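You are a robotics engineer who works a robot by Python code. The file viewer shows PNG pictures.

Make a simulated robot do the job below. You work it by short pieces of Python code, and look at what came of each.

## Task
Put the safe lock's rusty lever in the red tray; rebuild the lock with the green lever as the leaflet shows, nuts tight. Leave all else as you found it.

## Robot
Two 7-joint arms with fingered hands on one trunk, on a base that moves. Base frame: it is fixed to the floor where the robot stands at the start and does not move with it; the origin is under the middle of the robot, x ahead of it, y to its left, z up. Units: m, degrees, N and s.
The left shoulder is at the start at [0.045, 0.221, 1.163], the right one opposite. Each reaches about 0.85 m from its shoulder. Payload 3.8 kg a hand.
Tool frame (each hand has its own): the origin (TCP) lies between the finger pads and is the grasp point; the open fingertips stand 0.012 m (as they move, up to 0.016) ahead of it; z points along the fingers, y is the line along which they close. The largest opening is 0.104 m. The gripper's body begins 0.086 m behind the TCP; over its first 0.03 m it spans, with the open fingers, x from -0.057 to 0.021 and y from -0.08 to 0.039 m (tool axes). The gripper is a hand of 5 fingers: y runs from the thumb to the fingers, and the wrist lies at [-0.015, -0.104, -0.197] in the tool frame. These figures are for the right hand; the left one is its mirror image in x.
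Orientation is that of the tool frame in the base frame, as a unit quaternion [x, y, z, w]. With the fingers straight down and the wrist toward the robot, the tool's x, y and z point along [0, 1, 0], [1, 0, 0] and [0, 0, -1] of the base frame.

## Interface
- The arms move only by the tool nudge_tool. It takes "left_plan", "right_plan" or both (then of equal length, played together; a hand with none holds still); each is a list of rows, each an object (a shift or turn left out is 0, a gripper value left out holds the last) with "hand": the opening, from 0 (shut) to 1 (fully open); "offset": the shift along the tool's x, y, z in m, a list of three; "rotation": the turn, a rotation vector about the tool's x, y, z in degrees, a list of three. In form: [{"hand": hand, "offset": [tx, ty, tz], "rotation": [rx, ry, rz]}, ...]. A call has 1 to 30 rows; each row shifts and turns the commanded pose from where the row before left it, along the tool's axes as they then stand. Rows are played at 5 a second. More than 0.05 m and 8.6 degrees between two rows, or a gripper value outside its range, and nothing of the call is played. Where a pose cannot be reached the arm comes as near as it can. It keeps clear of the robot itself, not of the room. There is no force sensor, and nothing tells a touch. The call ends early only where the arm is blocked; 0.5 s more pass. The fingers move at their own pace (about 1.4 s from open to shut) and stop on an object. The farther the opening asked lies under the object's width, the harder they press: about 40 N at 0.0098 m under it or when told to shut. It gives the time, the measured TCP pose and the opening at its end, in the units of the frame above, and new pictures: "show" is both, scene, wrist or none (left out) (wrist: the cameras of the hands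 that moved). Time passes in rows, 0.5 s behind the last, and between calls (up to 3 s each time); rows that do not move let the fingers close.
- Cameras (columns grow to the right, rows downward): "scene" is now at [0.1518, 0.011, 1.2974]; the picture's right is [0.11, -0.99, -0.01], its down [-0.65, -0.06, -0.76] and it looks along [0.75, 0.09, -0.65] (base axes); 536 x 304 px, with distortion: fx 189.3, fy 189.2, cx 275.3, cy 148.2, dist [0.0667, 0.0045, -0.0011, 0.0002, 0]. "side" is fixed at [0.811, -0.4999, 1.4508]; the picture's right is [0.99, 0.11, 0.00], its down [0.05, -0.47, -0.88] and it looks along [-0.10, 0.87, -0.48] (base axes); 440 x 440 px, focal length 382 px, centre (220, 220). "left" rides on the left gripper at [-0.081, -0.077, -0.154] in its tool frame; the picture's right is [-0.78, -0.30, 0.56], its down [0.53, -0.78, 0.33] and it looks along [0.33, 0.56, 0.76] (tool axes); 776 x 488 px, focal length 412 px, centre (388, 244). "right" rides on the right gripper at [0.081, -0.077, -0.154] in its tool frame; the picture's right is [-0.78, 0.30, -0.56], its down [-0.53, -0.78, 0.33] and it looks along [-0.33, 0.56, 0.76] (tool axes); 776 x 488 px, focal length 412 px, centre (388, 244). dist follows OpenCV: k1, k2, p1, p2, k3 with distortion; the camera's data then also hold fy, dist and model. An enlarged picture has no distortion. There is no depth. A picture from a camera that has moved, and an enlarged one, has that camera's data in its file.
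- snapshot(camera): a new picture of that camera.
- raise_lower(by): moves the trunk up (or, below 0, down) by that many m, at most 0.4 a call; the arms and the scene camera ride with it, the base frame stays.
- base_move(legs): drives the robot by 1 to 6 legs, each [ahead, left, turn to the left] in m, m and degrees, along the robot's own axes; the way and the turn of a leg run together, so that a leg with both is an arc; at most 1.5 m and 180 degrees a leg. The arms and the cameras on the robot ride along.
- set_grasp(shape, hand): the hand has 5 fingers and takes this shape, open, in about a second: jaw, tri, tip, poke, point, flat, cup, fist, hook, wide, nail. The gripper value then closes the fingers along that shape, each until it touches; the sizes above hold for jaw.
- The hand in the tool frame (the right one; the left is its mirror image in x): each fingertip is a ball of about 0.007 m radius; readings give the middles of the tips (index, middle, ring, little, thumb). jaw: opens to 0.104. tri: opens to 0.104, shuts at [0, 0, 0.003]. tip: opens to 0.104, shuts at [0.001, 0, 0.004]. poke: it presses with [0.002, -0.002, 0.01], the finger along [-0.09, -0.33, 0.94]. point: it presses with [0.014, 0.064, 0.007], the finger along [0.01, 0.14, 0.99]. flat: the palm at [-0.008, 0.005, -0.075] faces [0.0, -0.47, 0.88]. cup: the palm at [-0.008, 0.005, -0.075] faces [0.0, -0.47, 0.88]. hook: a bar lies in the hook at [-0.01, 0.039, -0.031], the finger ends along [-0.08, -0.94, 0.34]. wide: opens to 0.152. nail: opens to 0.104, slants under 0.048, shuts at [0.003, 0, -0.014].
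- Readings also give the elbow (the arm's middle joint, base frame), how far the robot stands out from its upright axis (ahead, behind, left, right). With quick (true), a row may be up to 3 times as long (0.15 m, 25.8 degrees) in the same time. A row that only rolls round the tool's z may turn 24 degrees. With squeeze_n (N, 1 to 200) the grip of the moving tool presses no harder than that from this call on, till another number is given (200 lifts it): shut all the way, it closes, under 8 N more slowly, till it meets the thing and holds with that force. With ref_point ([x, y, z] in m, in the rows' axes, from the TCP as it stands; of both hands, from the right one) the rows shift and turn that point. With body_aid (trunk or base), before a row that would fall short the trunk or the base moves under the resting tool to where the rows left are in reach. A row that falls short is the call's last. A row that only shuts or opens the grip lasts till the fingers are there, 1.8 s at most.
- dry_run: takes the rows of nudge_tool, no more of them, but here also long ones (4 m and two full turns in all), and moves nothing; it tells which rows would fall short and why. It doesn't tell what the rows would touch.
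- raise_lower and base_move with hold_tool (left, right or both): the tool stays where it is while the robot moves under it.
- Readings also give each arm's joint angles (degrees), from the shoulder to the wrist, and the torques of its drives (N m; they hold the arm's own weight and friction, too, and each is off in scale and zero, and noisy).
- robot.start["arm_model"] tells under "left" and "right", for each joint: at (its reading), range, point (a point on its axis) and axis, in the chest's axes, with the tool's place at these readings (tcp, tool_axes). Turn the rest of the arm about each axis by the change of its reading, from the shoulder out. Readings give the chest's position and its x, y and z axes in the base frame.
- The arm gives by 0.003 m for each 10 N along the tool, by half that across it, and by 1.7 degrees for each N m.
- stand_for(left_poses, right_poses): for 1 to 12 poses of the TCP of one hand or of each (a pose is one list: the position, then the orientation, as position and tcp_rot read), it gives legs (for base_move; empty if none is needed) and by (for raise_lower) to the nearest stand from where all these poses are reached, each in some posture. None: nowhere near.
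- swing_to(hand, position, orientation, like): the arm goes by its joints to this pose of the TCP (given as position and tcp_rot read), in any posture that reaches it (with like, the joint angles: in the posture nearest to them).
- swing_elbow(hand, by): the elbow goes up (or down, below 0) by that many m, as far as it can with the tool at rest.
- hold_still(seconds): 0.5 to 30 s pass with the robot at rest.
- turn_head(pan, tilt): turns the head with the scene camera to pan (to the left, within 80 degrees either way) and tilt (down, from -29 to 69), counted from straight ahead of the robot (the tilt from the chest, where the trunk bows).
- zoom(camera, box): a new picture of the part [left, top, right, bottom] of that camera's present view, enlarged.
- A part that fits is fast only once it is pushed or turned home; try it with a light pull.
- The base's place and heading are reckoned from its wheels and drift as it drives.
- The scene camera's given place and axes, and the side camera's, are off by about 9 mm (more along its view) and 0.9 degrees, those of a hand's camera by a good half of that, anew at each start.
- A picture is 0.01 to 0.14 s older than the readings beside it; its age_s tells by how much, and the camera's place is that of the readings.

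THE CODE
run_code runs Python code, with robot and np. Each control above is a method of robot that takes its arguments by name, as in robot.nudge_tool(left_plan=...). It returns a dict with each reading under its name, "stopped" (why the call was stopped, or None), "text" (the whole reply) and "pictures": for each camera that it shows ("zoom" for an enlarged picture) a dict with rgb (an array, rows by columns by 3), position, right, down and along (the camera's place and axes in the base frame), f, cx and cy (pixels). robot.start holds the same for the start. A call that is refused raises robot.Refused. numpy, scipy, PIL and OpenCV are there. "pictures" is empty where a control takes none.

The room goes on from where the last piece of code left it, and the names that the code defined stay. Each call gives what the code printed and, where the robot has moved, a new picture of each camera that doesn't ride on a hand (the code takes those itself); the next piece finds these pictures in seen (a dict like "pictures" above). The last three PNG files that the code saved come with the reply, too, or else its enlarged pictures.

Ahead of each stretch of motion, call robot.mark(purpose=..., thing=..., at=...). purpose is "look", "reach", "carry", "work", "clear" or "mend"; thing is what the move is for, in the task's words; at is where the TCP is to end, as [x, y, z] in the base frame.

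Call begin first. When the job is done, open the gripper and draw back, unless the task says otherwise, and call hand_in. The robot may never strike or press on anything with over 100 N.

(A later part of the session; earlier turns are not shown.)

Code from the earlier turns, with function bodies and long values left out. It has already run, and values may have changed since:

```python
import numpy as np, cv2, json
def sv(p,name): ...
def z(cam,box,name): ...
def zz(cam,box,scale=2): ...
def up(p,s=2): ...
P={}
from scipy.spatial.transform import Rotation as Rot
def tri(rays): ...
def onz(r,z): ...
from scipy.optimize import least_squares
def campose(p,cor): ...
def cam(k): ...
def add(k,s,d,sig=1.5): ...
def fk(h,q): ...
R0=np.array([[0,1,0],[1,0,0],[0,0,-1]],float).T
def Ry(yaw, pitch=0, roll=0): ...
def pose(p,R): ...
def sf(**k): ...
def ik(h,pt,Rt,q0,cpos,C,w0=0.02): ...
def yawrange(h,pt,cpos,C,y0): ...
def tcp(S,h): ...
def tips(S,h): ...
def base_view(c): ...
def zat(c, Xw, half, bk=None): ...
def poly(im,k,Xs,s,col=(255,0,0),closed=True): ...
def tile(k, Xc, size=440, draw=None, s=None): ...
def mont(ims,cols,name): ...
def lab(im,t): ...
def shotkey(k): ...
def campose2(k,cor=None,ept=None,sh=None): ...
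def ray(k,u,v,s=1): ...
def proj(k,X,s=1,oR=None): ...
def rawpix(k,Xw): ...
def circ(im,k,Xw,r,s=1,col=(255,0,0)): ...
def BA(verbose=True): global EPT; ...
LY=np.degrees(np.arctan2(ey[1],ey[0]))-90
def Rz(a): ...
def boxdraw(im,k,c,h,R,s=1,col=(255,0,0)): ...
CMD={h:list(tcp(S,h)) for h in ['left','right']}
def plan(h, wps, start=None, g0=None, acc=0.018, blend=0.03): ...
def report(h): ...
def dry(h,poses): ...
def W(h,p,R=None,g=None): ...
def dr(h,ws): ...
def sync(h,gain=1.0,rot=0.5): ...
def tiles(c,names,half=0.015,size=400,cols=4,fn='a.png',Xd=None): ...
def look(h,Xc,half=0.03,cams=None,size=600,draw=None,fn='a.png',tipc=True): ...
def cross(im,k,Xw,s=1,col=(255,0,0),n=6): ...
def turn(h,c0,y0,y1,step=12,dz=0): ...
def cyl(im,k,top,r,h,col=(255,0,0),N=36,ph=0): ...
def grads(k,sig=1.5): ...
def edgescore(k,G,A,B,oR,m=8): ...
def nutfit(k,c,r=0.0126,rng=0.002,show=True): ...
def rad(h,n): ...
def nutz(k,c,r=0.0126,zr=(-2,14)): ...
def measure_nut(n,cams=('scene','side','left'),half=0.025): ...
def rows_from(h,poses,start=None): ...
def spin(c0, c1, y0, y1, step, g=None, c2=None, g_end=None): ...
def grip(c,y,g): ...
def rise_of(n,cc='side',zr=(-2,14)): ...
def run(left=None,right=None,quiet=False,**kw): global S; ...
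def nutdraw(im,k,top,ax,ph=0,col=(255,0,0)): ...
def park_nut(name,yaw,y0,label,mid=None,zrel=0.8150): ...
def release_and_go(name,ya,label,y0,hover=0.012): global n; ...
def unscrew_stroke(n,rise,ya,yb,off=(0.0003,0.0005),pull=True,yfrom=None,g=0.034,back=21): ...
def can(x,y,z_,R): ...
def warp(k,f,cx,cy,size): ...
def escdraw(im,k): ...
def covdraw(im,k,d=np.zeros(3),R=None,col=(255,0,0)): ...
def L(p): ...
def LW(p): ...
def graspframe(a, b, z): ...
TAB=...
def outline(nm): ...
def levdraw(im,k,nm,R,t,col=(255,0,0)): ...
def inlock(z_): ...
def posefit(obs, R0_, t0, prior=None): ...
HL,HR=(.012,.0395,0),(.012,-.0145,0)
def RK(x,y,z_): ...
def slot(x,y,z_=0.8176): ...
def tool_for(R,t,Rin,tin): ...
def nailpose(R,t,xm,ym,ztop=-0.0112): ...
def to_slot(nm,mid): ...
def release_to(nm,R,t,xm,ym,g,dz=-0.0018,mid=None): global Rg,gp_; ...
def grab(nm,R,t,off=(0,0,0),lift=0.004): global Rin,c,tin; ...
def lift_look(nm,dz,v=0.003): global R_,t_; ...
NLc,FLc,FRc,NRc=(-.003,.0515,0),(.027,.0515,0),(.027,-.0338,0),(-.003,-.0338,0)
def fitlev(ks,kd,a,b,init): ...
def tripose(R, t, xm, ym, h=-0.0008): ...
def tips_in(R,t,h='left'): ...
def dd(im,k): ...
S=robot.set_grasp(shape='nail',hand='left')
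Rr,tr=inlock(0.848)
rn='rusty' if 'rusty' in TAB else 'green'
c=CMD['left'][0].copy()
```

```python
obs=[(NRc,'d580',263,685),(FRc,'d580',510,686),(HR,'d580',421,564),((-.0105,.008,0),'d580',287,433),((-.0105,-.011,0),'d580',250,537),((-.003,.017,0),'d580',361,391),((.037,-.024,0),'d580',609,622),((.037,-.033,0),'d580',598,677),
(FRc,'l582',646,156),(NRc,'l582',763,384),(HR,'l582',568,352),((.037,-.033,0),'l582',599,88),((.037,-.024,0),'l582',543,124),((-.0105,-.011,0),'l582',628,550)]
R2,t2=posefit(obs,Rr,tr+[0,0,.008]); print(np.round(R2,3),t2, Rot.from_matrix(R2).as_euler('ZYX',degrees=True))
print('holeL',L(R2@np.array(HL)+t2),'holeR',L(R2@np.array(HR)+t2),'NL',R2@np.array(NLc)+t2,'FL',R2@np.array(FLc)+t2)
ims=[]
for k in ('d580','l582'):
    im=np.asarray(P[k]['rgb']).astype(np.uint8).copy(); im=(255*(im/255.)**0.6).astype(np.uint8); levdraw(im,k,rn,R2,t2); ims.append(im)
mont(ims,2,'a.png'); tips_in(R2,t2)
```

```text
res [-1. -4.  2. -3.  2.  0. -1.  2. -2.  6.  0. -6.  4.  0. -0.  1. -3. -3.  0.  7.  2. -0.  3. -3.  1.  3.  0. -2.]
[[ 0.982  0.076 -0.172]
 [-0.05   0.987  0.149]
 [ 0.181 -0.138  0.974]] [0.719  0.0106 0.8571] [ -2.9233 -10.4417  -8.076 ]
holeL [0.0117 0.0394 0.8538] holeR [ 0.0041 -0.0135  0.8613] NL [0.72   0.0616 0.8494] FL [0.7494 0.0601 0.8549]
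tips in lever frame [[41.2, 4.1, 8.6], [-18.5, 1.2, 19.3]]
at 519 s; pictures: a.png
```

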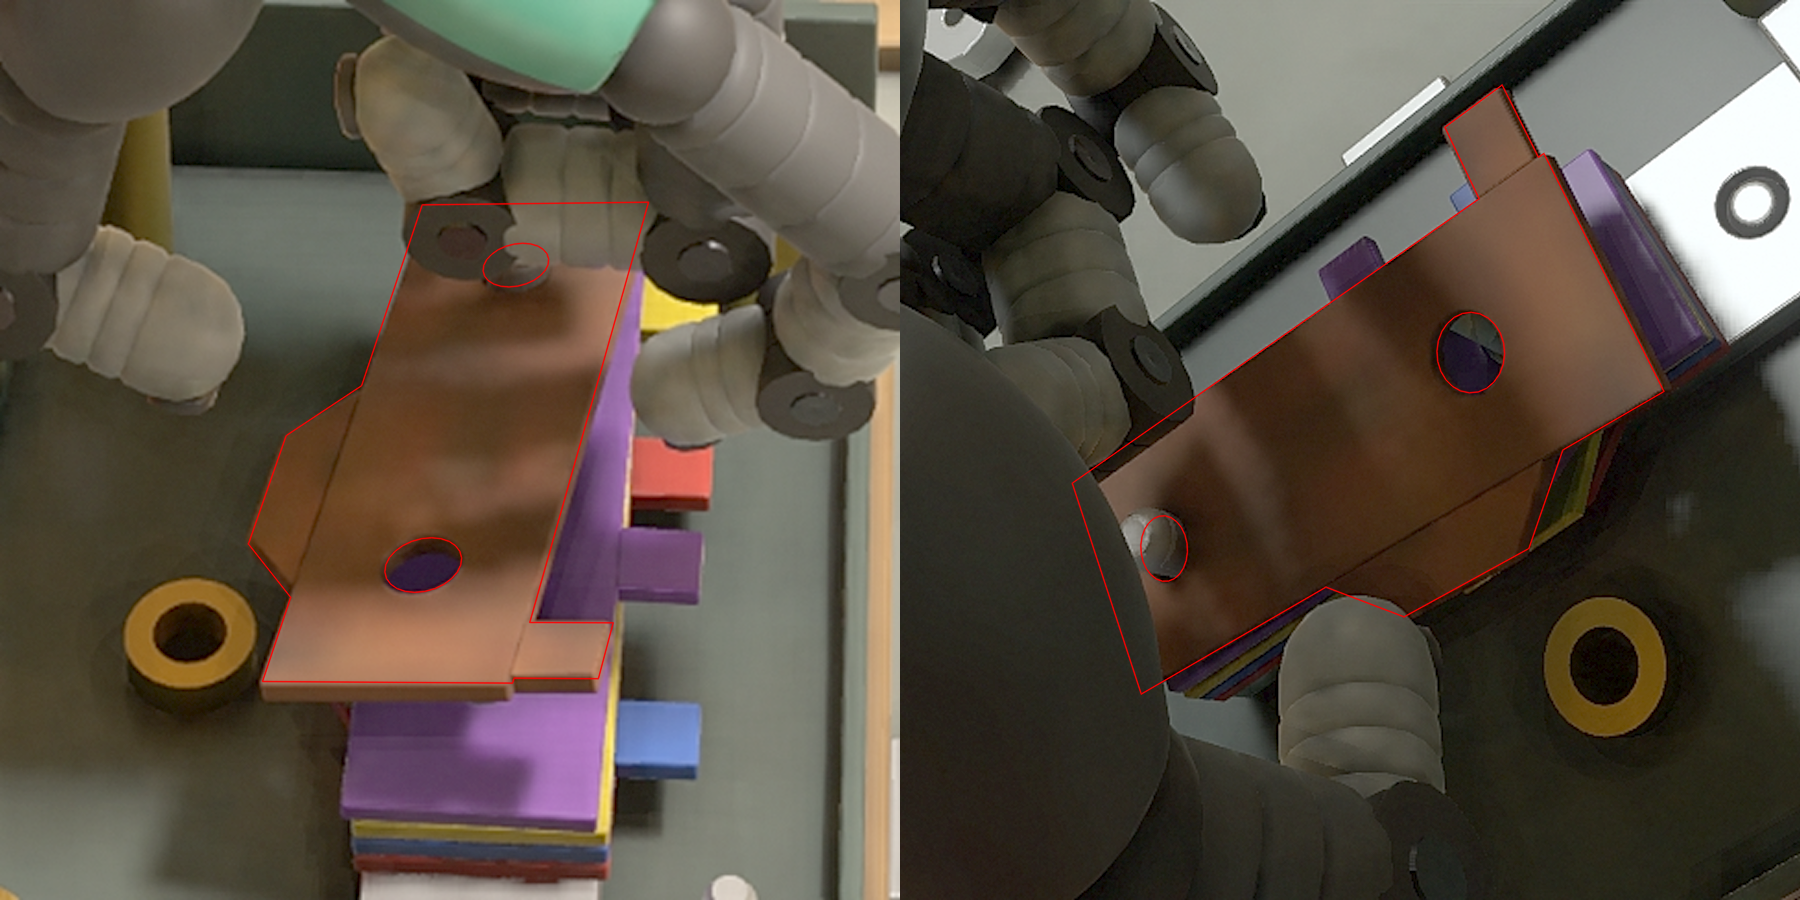

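```python
NC=np.array([-0.0022,-0.0015,-0.0138])
def npose(R,t,xm,ym,h): 
    Rt=R@R0; return R@np.array([xm,ym,h])+t-Rt@NC,Rt
gp_,Rg=npose(R2,t2,0.00825,0.006,0.0008); print(gp_)
n_=R2[:,2]
run(left=plan('left',[(gp_+n_*0.012,Rg,0.046,0.008),(gp_,Rg,None,0.004)],blend=0.004))
tips_in(R2,t2); print(S['left_fingertips'])
ims=look('left',R2@np.array([.008,.008,0])+t2,0.045,cams=['side','left'],size=800,draw=lambda im,k:levdraw(im,k,rn,R2,t2))
```

```text
[0.7315 0.0162 0.8451]
left t=523.9 cmd=[0.7315 0.0162 0.8451] err_mm=[-0.5  1.4 -0.7] err_deg=[-0.16  0.19  0.45] w=0.0468 q=[63.1, 57.5, -104.2, 124.5, -0.3, -57.8, 101.1] tq=[10.19, 2.2, 7.5, 3.37, -0.89, 0.12, 0.17] stopped=None
tips in lever frame [[39.1, 8.7, 0.2], [-21.6, 8.8, 0.2]]
[[-0.0012, 0.03, -0.0136], [0.0091, -0.0039, -0.047], [0.0256, -0.0071, -0.0544], [0.0366, -0.0079, -0.0615], [-0.0006, -0.0307, -0.0135]]
at 524 s; pictures: scene, side, a.png
```

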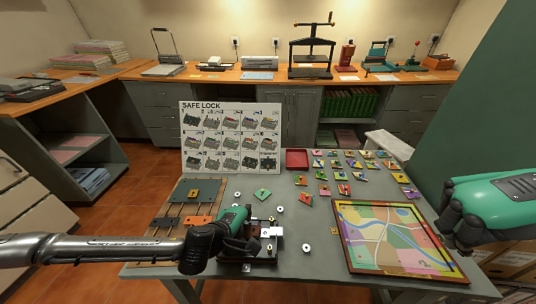

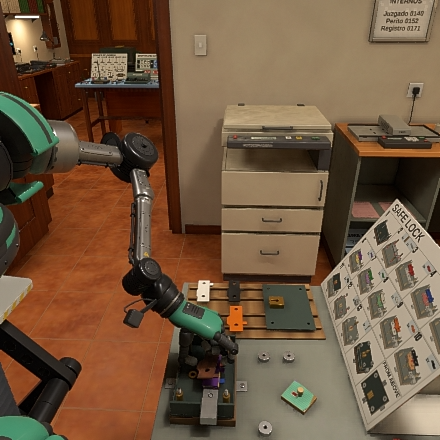

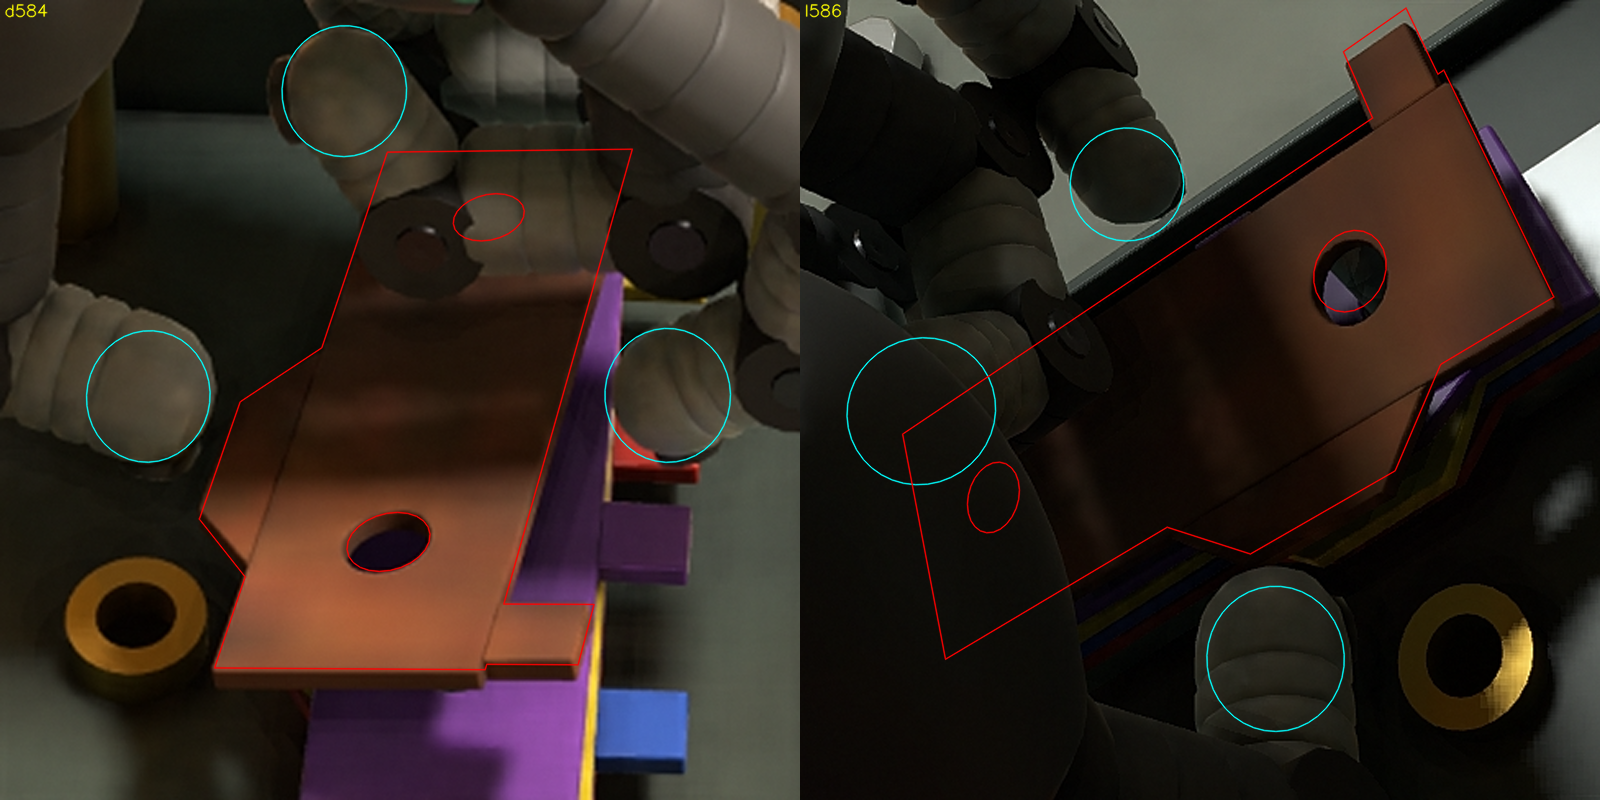

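```python
c=CMD['left'][0]+R2@np.array([0.0,-0.0018,0.0004])
run(left=[W('left',c,Rg,None),W('left',c,Rg,None),W('left',c,Rg,0.0)],squeeze_n=5)
tips_in(R2,t2); print(S['left_fingertips'])
pt,Rt=tcp(S,'left'); Rin=Rt.T@R2; tin=Rt.T@(t2-pt)
ims=look('left',R2@np.array([.008,.008,0])+t2,0.05,cams=['side','left'],size=800,draw=lambda im,k:levdraw(im,k,rn,R2,t2),tipc=False,fn=None)
mont([(255*(np.asarray(i)/255.)**0.65).astype(np.uint8) for i in ims],2,'a.png')
```

```text
left t=528.2 cmd=[0.7312 0.0145 0.8457] err_mm=[0.8 0.4 2.3] err_deg=[-0.08  0.09  0.38] w=0.0315 q=[63.3, 57.3, -104.0, 124.8, 0.0, -58.2, 100.9] tq=[10.05, 2.8, 7.22, 3.12, -0.76, 0.08, 0.16] stopped=None
tips in lever frame [[32.5, 5.1, 2.2], [-16.5, 4.3, 4.9]]
[[-0.0016, 0.0216, -0.0127], [0.0088, -0.0046, -0.0517], [0.025, -0.0081, -0.0592], [0.0362, -0.0062, -0.0649], [-0.002, -0.0274, -0.0153]]
at 528 s; pictures: scene, side, a.png
```

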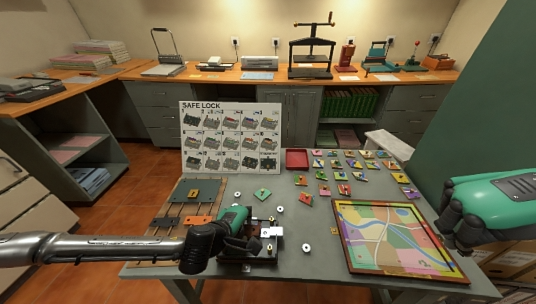

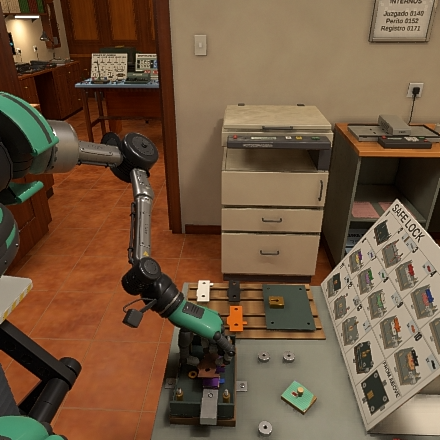

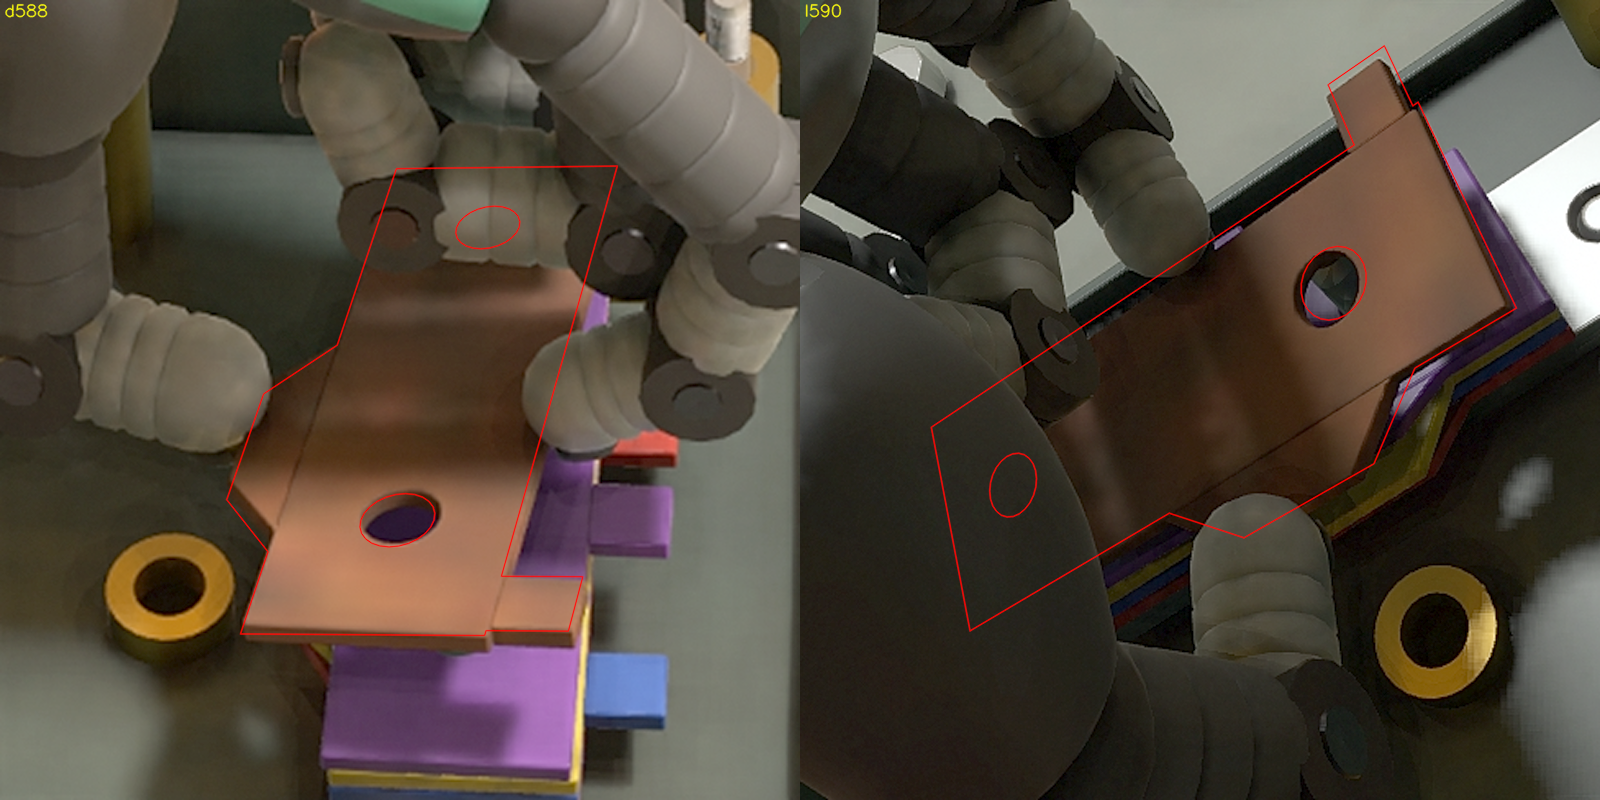

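```python
ims=look('left',R2@np.array([.008,.005,0])+t2,0.032,cams=['side','left'],size=900,tipc=False,fn=None)
mont([(255*(np.asarray(i)/255.)**0.6).astype(np.uint8) for i in ims],2,'a.png')
```

```text
at 531 s; pictures: a.png
```

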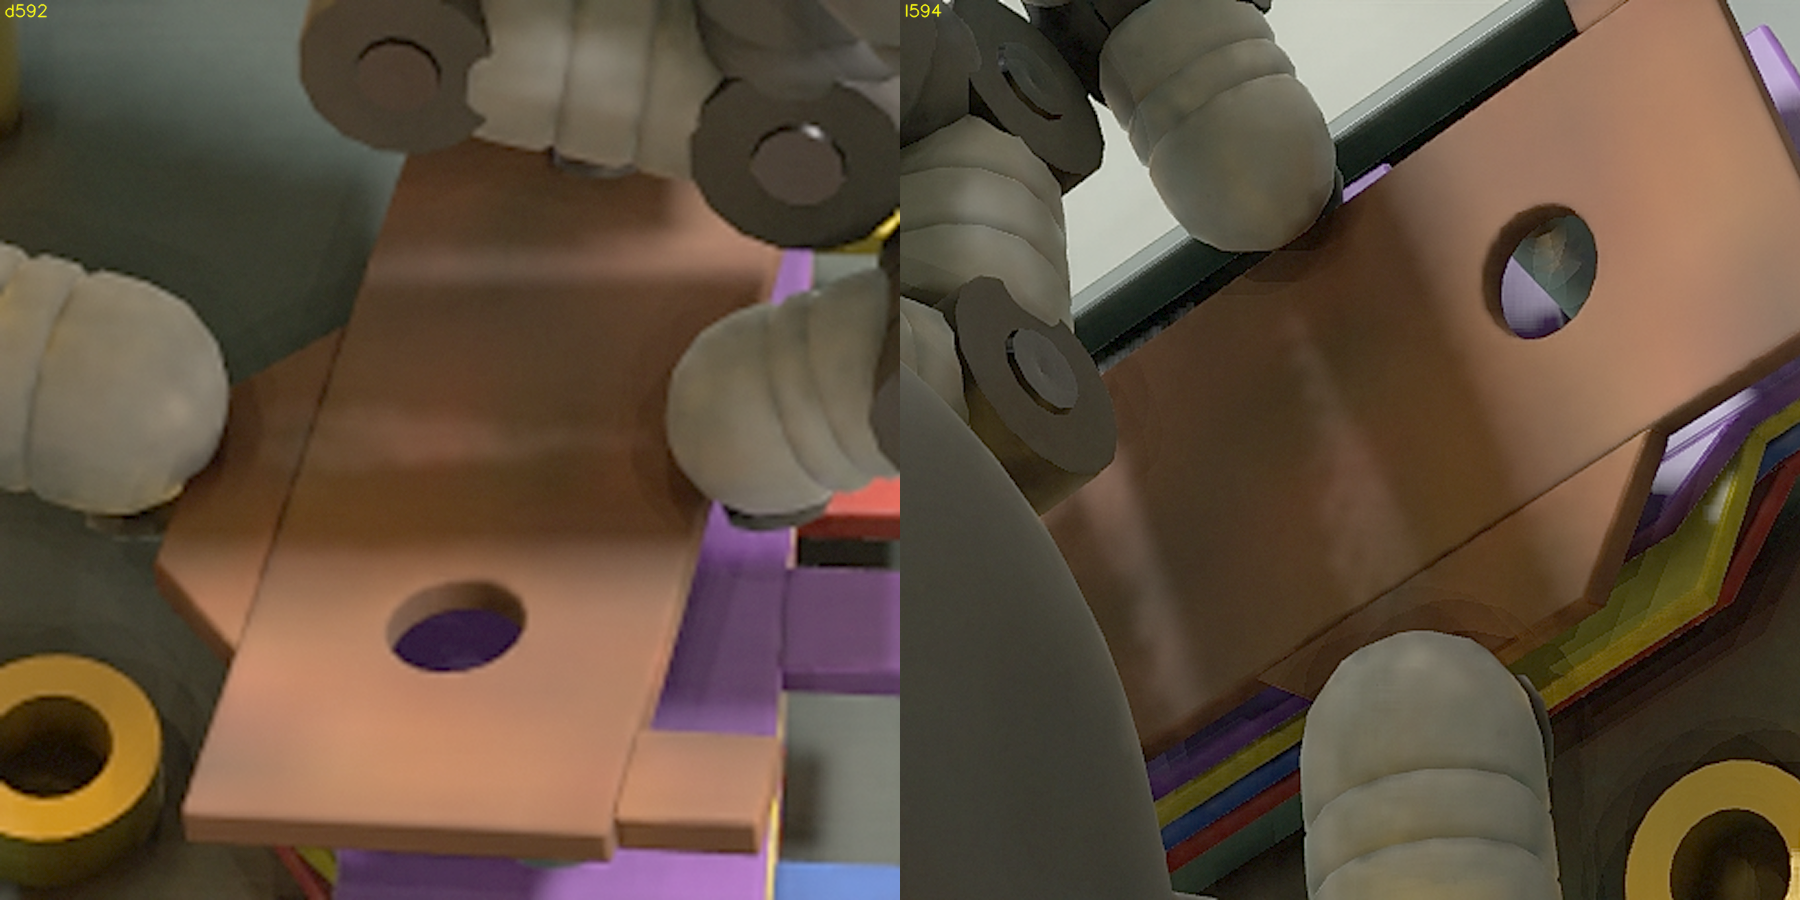

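```python
def tfit(obs,R,t):
    s=least_squares(lambda x:np.concatenate([proj(k,R@np.array(m,float)+t+x)-[u,v] for m,k,u,v in obs]+[x*3000]),np.zeros(3),x_scale=.001); print('res',np.round(s.fun),np.round(s.x*1000,1)); return t+s.x
ta=tfit([(NRc,'d592',184,815),(FRc,'d592',611,833),(HR,'d592',457,625),((-.0105,-.011,0),'d592',156,565),((-.003,.017,0),'d592',343,328)],R2,t2)
tb=tfit([(HR,'l594',640,270),((-.0105,-.011,0),'l594',690,600),((-.003,-.020,0),'l594',752,430),((-.003,.017,0),'l594',358,678),((.027,-.024,0),'l594',678,33)],R2,t2)
def inl(k,u,v,R,t):
    o,d=ray(k,u,v); return R.T@(o-t),R.T@d
for nm,a,b in (('index',(762,412),(343,163)),('thumb',(122,398),(522,745))):
    x,e=tri([inl('d592',*a,R2,ta),inl('l594',*b,R2,tb)]); print(nm,np.round(x*1000,1),np.round(np.array(e)*1000,1))
print(95/P['d592']['f']*np.linalg.norm(P['d592']['position']-t2),107/P['d592']['f']*np.linalg.norm(P['d592']['position']-t2))
for nm,a,b in (('index nail',(730,515),(440,195)),('thumb nail',(165,535),(630,680))):
    x,e=tri([inl('d592',*a,R2,ta),inl('l594',*b,R2,tb)]); print(nm,np.round(x*1000,1),np.round(np.array(e)*1000,1))
```

```text
res [ -2.   4.  -4. -11.  -2.  -4.   2.  21.   7. -10.   2.   1.   1.] [0.6 0.5 0.5]
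res [ -9.   7.  10.  -7.  19.  -3. -12.  -0. -10.   4.   3.   6.  -4.] [ 0.9  2.  -1.2]
index [31.4  2.5  3.6] [0. 0.]
thumb [-15.5   2.1   5.3] [0. 0.]
0.007194370132875051 0.008103132675975056
index nail [28.5 -0.8 -2.8] [0.2 0.2]
thumb nail [-12.4  -2.9  -2.4] [0. 0.]
at 531 s; pictures: none, as the robot has not moved
```

```python
ta=tfit([(NRc,'d584',213,668),(FRc,'d584',484,670),(HR,'d584',388,541),((-.0105,-.011,0),'d584',200,512),((-.003,.017,0),'d584',322,348)],R2,t2)
tb=tfit([(HR,'l586',548,280),(FRc,'l586',644,85),(NRc,'l586',749,298),((.037,-.024,0),'l586',546,63),((.037,-.033,0),'l586',603,24),((-.003,-.020,0),'l586',622,388)],R2,t2)
for nm,a,b in (('index',(675,390),(328,165)),('thumb',(145,392),(475,642))):
    x,e=tri([inl('d584',*a,R2,ta),inl('l586',*b,R2,tb)]); print(nm,np.round(x*1000,1),np.round(np.array(e)*1000,1))
ims=[]
for k in ('d584','l586'):
    im=np.asarray(P[k]['rgb']).astype(np.uint8).copy(); im=(255*(im/255.)**0.5).astype(np.uint8); levdraw(im,k,rn,R2,ta if k[0]=='d' else tb); ims.append(im)
for k in ('d588','l590'):
    im=np.asarray(P[k]['rgb']).astype(np.uint8).copy(); im=(255*(im/255.)**0.5).astype(np.uint8);  ims.append(im)
mont(ims,2,'a.png')
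```

```text
res [ 1. -2.  1. -2. -0. -1. -1.  6. -1. -2. -0.  0.  0.] [-0.   0.1  0.1]
res [ -3.   3.  -5.  -2.  -0.  12.  -6.   1.  -1.  -4.  14. -11.  -1.   3.  -3.] [-0.4  1.1 -1.1]
index [40.9  5.7  2.8] [0.3 0.3]
thumb [-20.4   5.6   3.3] [0.1 0.1]
at 531 s; pictures: a.png
```

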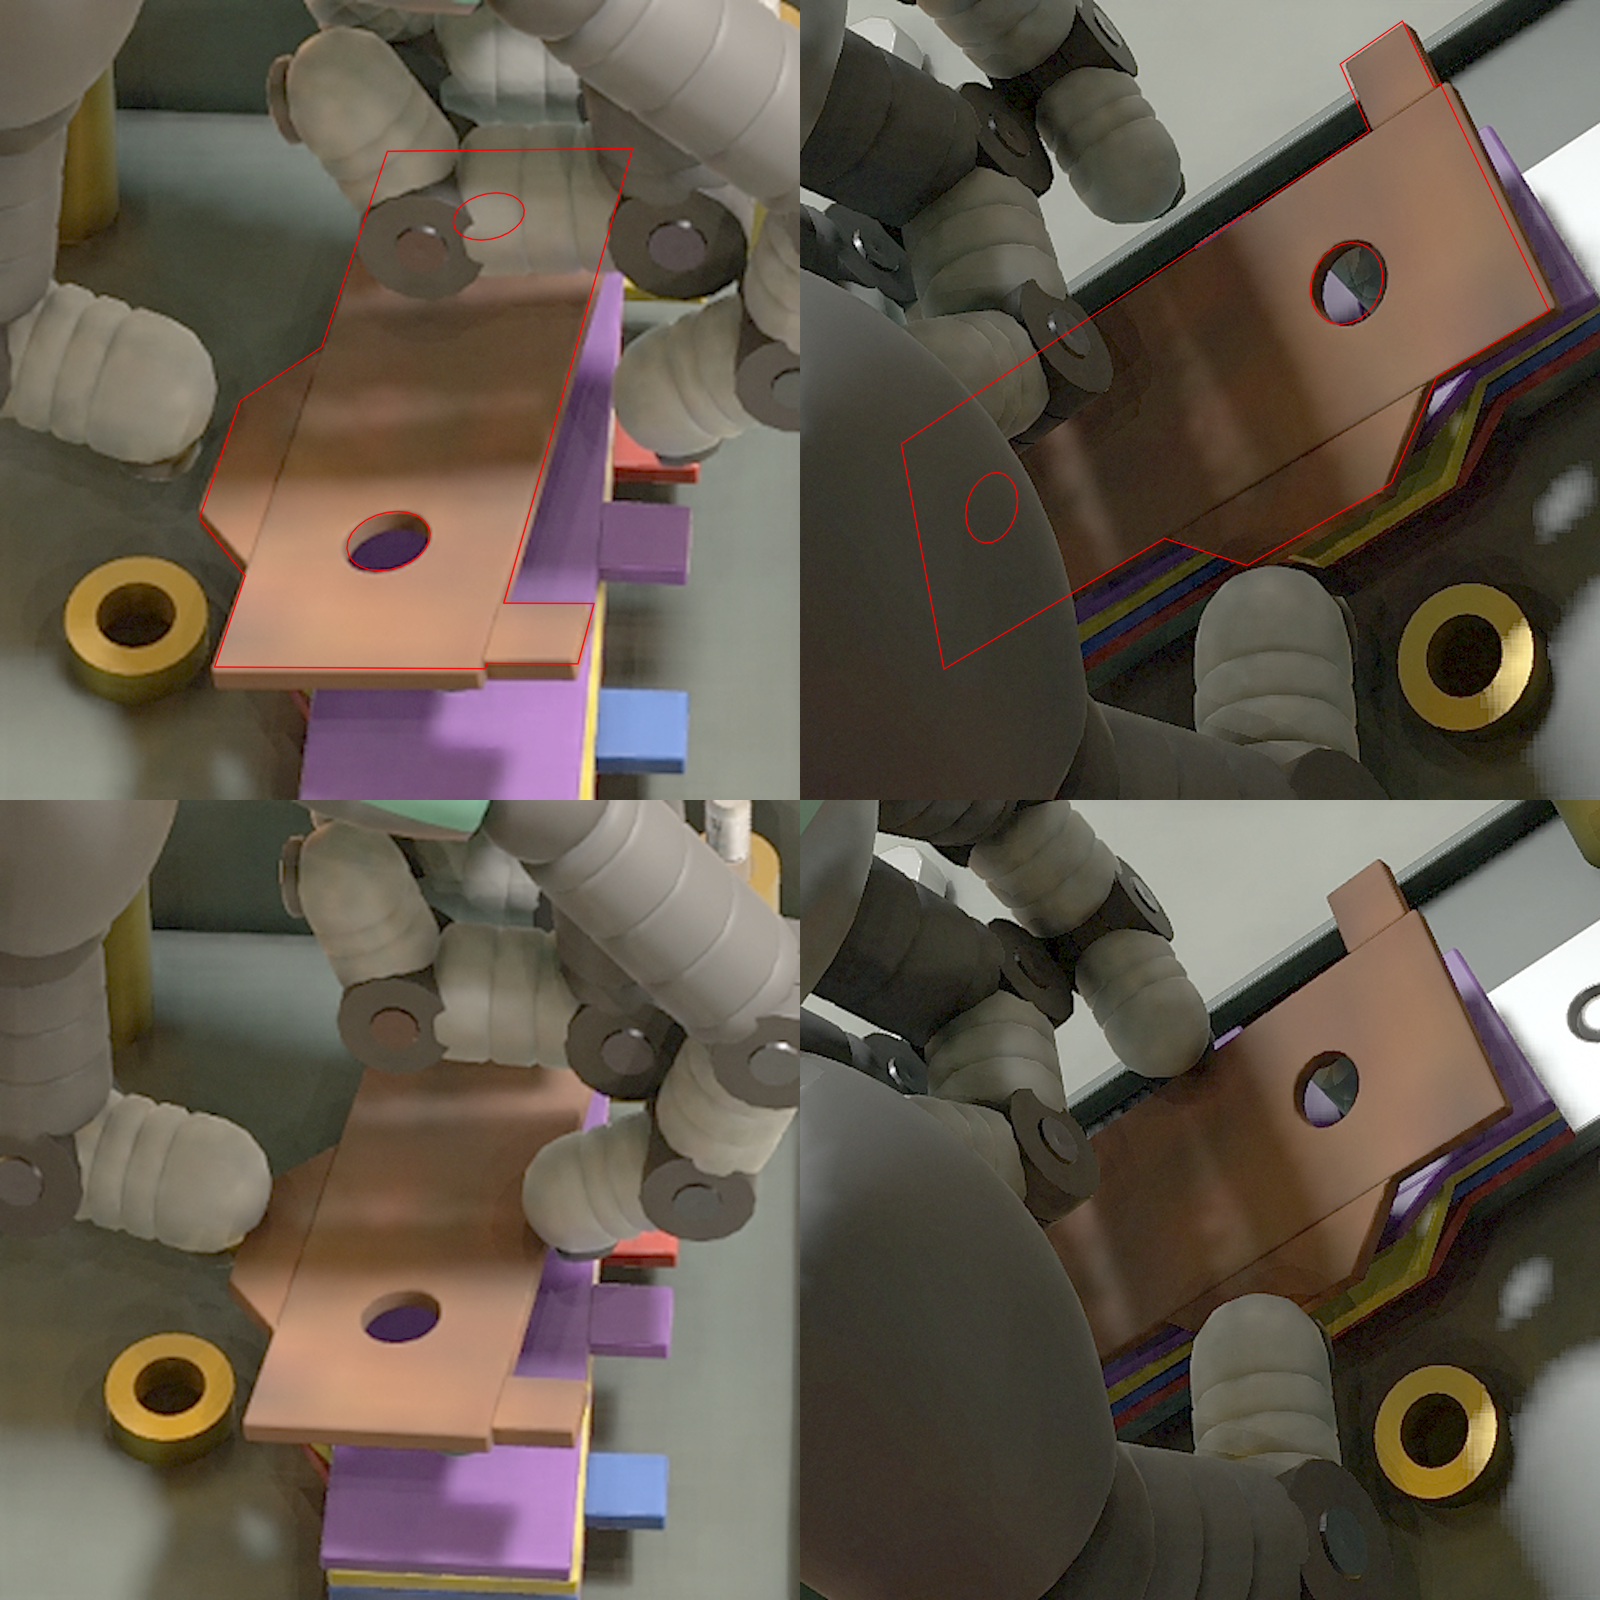

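```python
t2=t2+np.array([0.0003,0.0013,-0.0012])
Rg=R2@Rot.from_euler('y',-1.7,degrees=True).as_matrix()@R0
c0=CMD['left'][0].copy(); pc=c0+CMD['left'][1]@NC
c=pc+R2@np.array([0.0012,0.0016,-0.0034])-Rg@NC
run(left=[W('left',c0,None,0.042),W('left',c,Rg,None),W('left',c,Rg,None),W('left',c,Rg,None),W('left',c,Rg,0.0)],squeeze_n=5)
tips_in(R2,t2); print(S['left_fingertips'])
pt,Rt=tcp(S,'left'); Rin=Rt.T@R2; tin=Rt.T@(t2-pt)
def look2(nm,R,t,half=0.045,size=800,g=0.65,ctr=(.008,.008,0),draw=True,h='left'):
    ims=look(h,R@np.array(ctr)+t,half,cams=['side',h],size=size,draw=(lambda im,k:levdraw(im,k,nm,R,t)) if draw else None,tipc=False,fn=None)
    mont([(255*(np.asarray(i)/255.)**g).astype(np.uint8) for i in ims],2,'a.png')
look2(rn,R2,t2)
```

```text
left t=535.4 cmd=[0.7335 0.0155 0.8425] err_mm=[-0.1 -0.2  0.8] err_deg=[0.09 0.22 0.03] w=0.0319 q=[62.0, 57.1, -104.2, 124.2, -3.4, -58.4, 102.3] tq=[11.11, 2.87, 7.7, 3.2, -0.94, 0.04, 0.11] stopped=None
tips in lever frame [[33.4, 4.6, 0.3], [-15.9, 4.1, 0.0]]
[[-0.0016, 0.0224, -0.0139], [0.0092, -0.0035, -0.0509], [0.0251, -0.0067, -0.0596], [0.0355, -0.0085, -0.0666], [-0.0021, -0.0269, -0.0149]]
at 536 s; pictures: scene, side, a.png
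```

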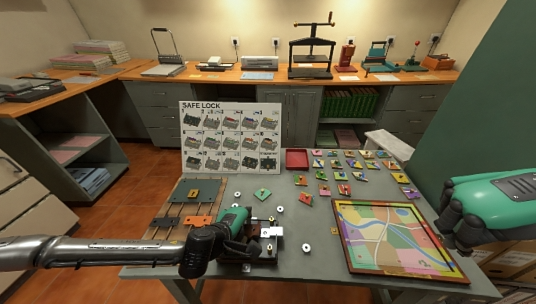

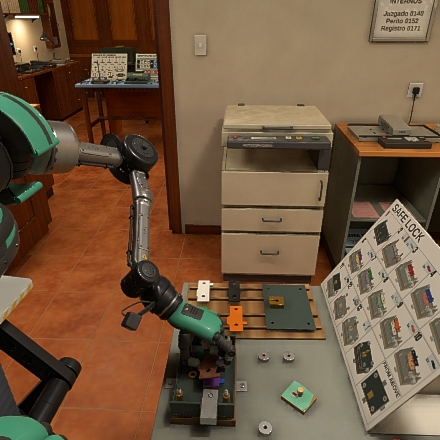

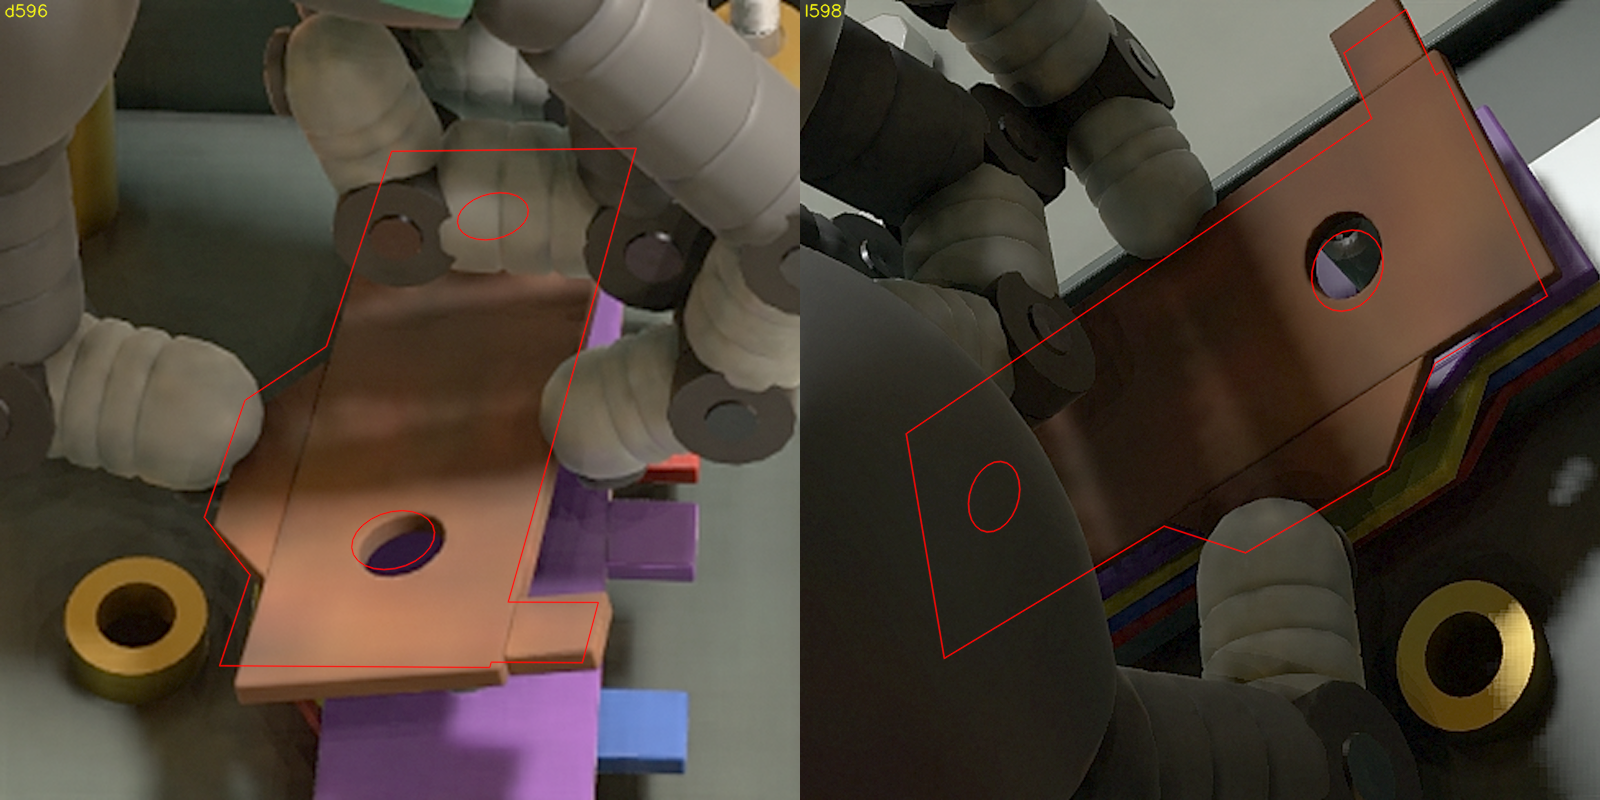

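```python
obs=[(NRc,'d596',236,685),(FRc,'d596',503,667),(HR,'d596',401,543),((-.0105,-.011,0),'d596',213,527),((.037,-.024,0),'d596',607,593),((.037,-.033,0),'d596',594,652),((-.003,.017,0),'d596',323,364),
(FRc,'l598',630,52),(NRc,'l598',753,272),(HR,'l598',543,255),((.037,-.024,0),'l598',531,35),((-.003,-.020,0),'l598',624,357),((-.0105,-.011,0),'l598',585,468)]
R3,t3=posefit(obs,R2,t2); print(t3, Rot.from_matrix(R3).as_euler('ZYX',degrees=True))
print('holeL',L(R3@np.array(HL)+t3),'holeR',L(R3@np.array(HR)+t3),'NL',R3@np.array(NLc)+t3,'FL',R3@np.array(FLc)+t3)
tips_in(R3,t3)
look2(rn,R3,t3,half=0.035,size=900,g=0.55,ctr=(.008,.005,0),draw=False)
```

```text
res [ -2. -10.   0.  -6.   2.  -2.   1.   3.   2.  -2.   1.  -0.   7.  -9.   3.   5.  -4.   8.   2.   4.   2.   6.  14.  -7.  11. -11.]
[0.7203 0.0112 0.8556] [ -1.2262 -12.9114  -8.439 ]
holeL [0.0121 0.0404 0.8526] holeR [ 0.0056 -0.0127  0.8603] NL [0.7201 0.0621 0.8475] FL [0.7494 0.0615 0.8542]
tips in lever frame [[32.6, 4.4, -0.6], [-16.7, 5.0, 1.4]]
at 538 s; pictures: a.png
```

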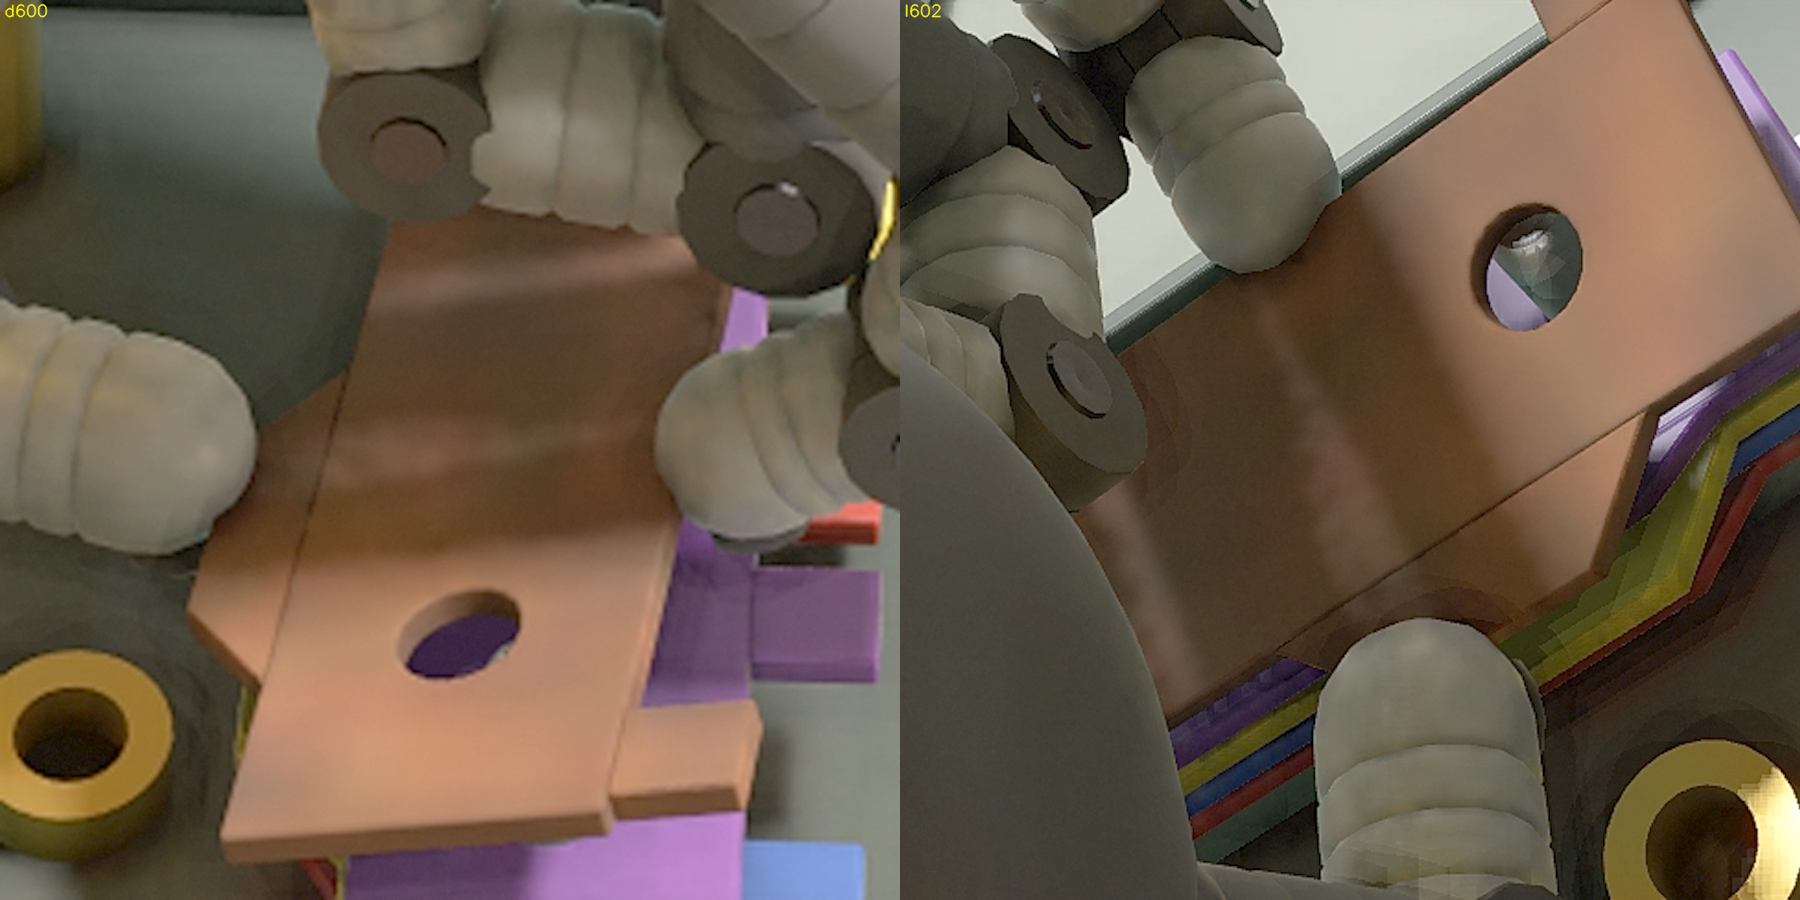

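```python
R3=Rot.from_euler('ZYX',[-1.0,-14.3,-8.4],degrees=True).as_matrix()
pt,Rt=CMD['left']
pm,Rm=tcp(S,'left'); pe=(pm+pt)/2
Rin=Rt.T@R3; tin=Rt.T@(t3-pe); ofs=pt-pe
hl0=R3@np.array(HL)+t3
from scipy.spatial.transform import Slerp
Rend=Rz(-1.0)@Rot.from_euler('x',2,degrees=True).as_matrix()
sl=Slerp([0,1],Rot.from_matrix([R3,Rend]))
ps=[]
for f in (0.1,0.28,0.48,0.68,0.86,1.0):
    Rl=sl(f).as_matrix(); hl=hl0+np.array([0,-0.0005,0.868-hl0[2]])*f
    p_,Rp=tool_for(Rl,hl-Rl@np.array(HL),Rin,tin); ps.append(W('left',p_+ofs,Rp,None))
print([np.round(p[0],4).tolist() for p in ps])
run(left=ps)
pt,Rt=tcp(S,'left'); R_,t_=Rt@Rin,pt+Rt@tin; tips_in(R_,t_)
look2(rn,R_,t_,half=0.055)
```

```text
[[0.7333, 0.0157, 0.8434], [0.733, 0.0159, 0.845], [0.7325, 0.0163, 0.8468], [0.732, 0.0167, 0.8487], [0.7315, 0.0171, 0.8504], [0.7311, 0.0174, 0.8518]]
left t=541.6 cmd=[0.7311 0.0174 0.8518] err_mm=[ 1.2 -0.7  0.1] err_deg=[-0.22 -0.2  -0.  ] w=0.0267 q=[70.9, 49.9, -103.0, 121.0, 24.8, -68.9, 86.9] tq=[12.41, 2.12, 8.33, 2.75, -0.79, 0.04, 0.14] stopped=None
tips in lever frame [[26.4, 3.2, -0.3], [-12.7, 6.4, 2.5]]
at 542 s; pictures: scene, side, a.png
```

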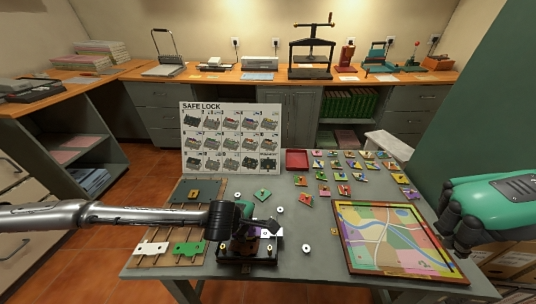

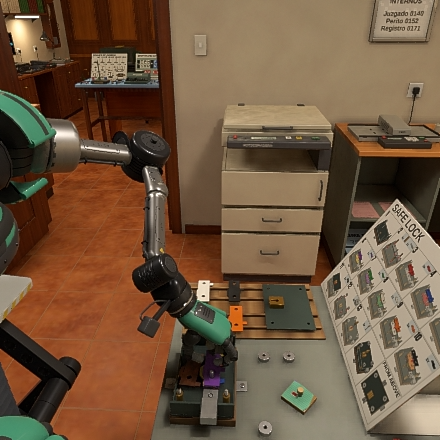

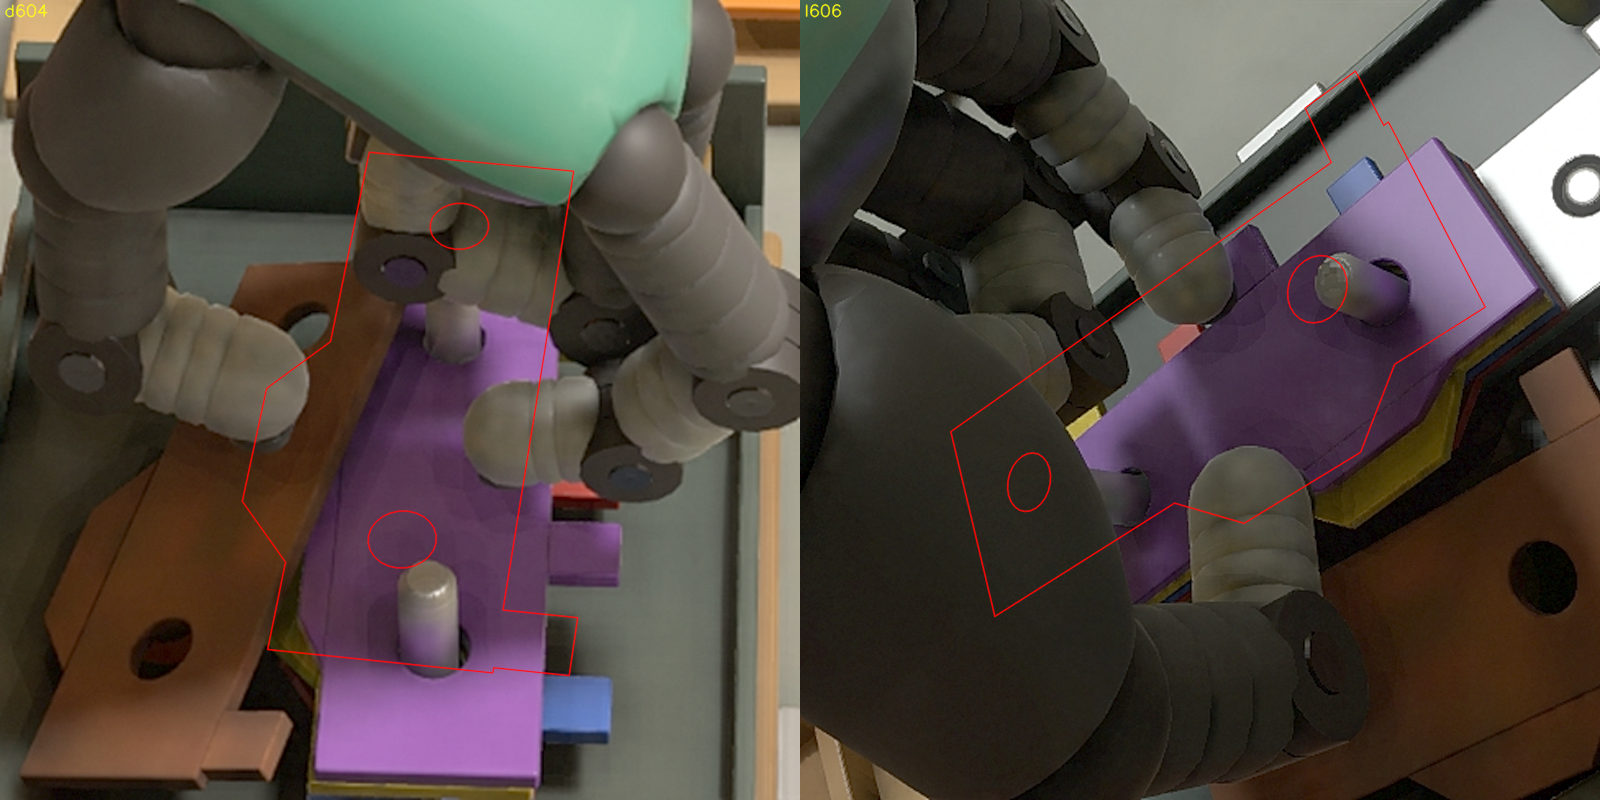

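```python
robot.mark(purpose='mend',thing='rusty lever',at=[0.705,0.014,0.83])
c=CMD['left'][0].copy()
run(left=plan('left',[([0.712,0.024,0.868],Ry(-9,0,0),0.052,0.01)]))
Rq=Rz(-10); tq=np.array([0.692,0.008,0.838])
look2(rn,Rq,tq,half=0.06,size=900,g=0.6,draw=False)
```

```text
left t=543.5 cmd=[0.712 0.024 0.868] err_mm=[1.  1.2 1.2] err_deg=[-0.09 -0.07  0.08] w=0.0523 q=[71.4, 57.4, -103.9, 128.1, 21.4, -63.4, 82.8] tq=[10.47, 2.11, 7.91, 2.69, -0.76, 0.22, 0.21] stopped=None
at 544 s; pictures: scene, side, a.png
```

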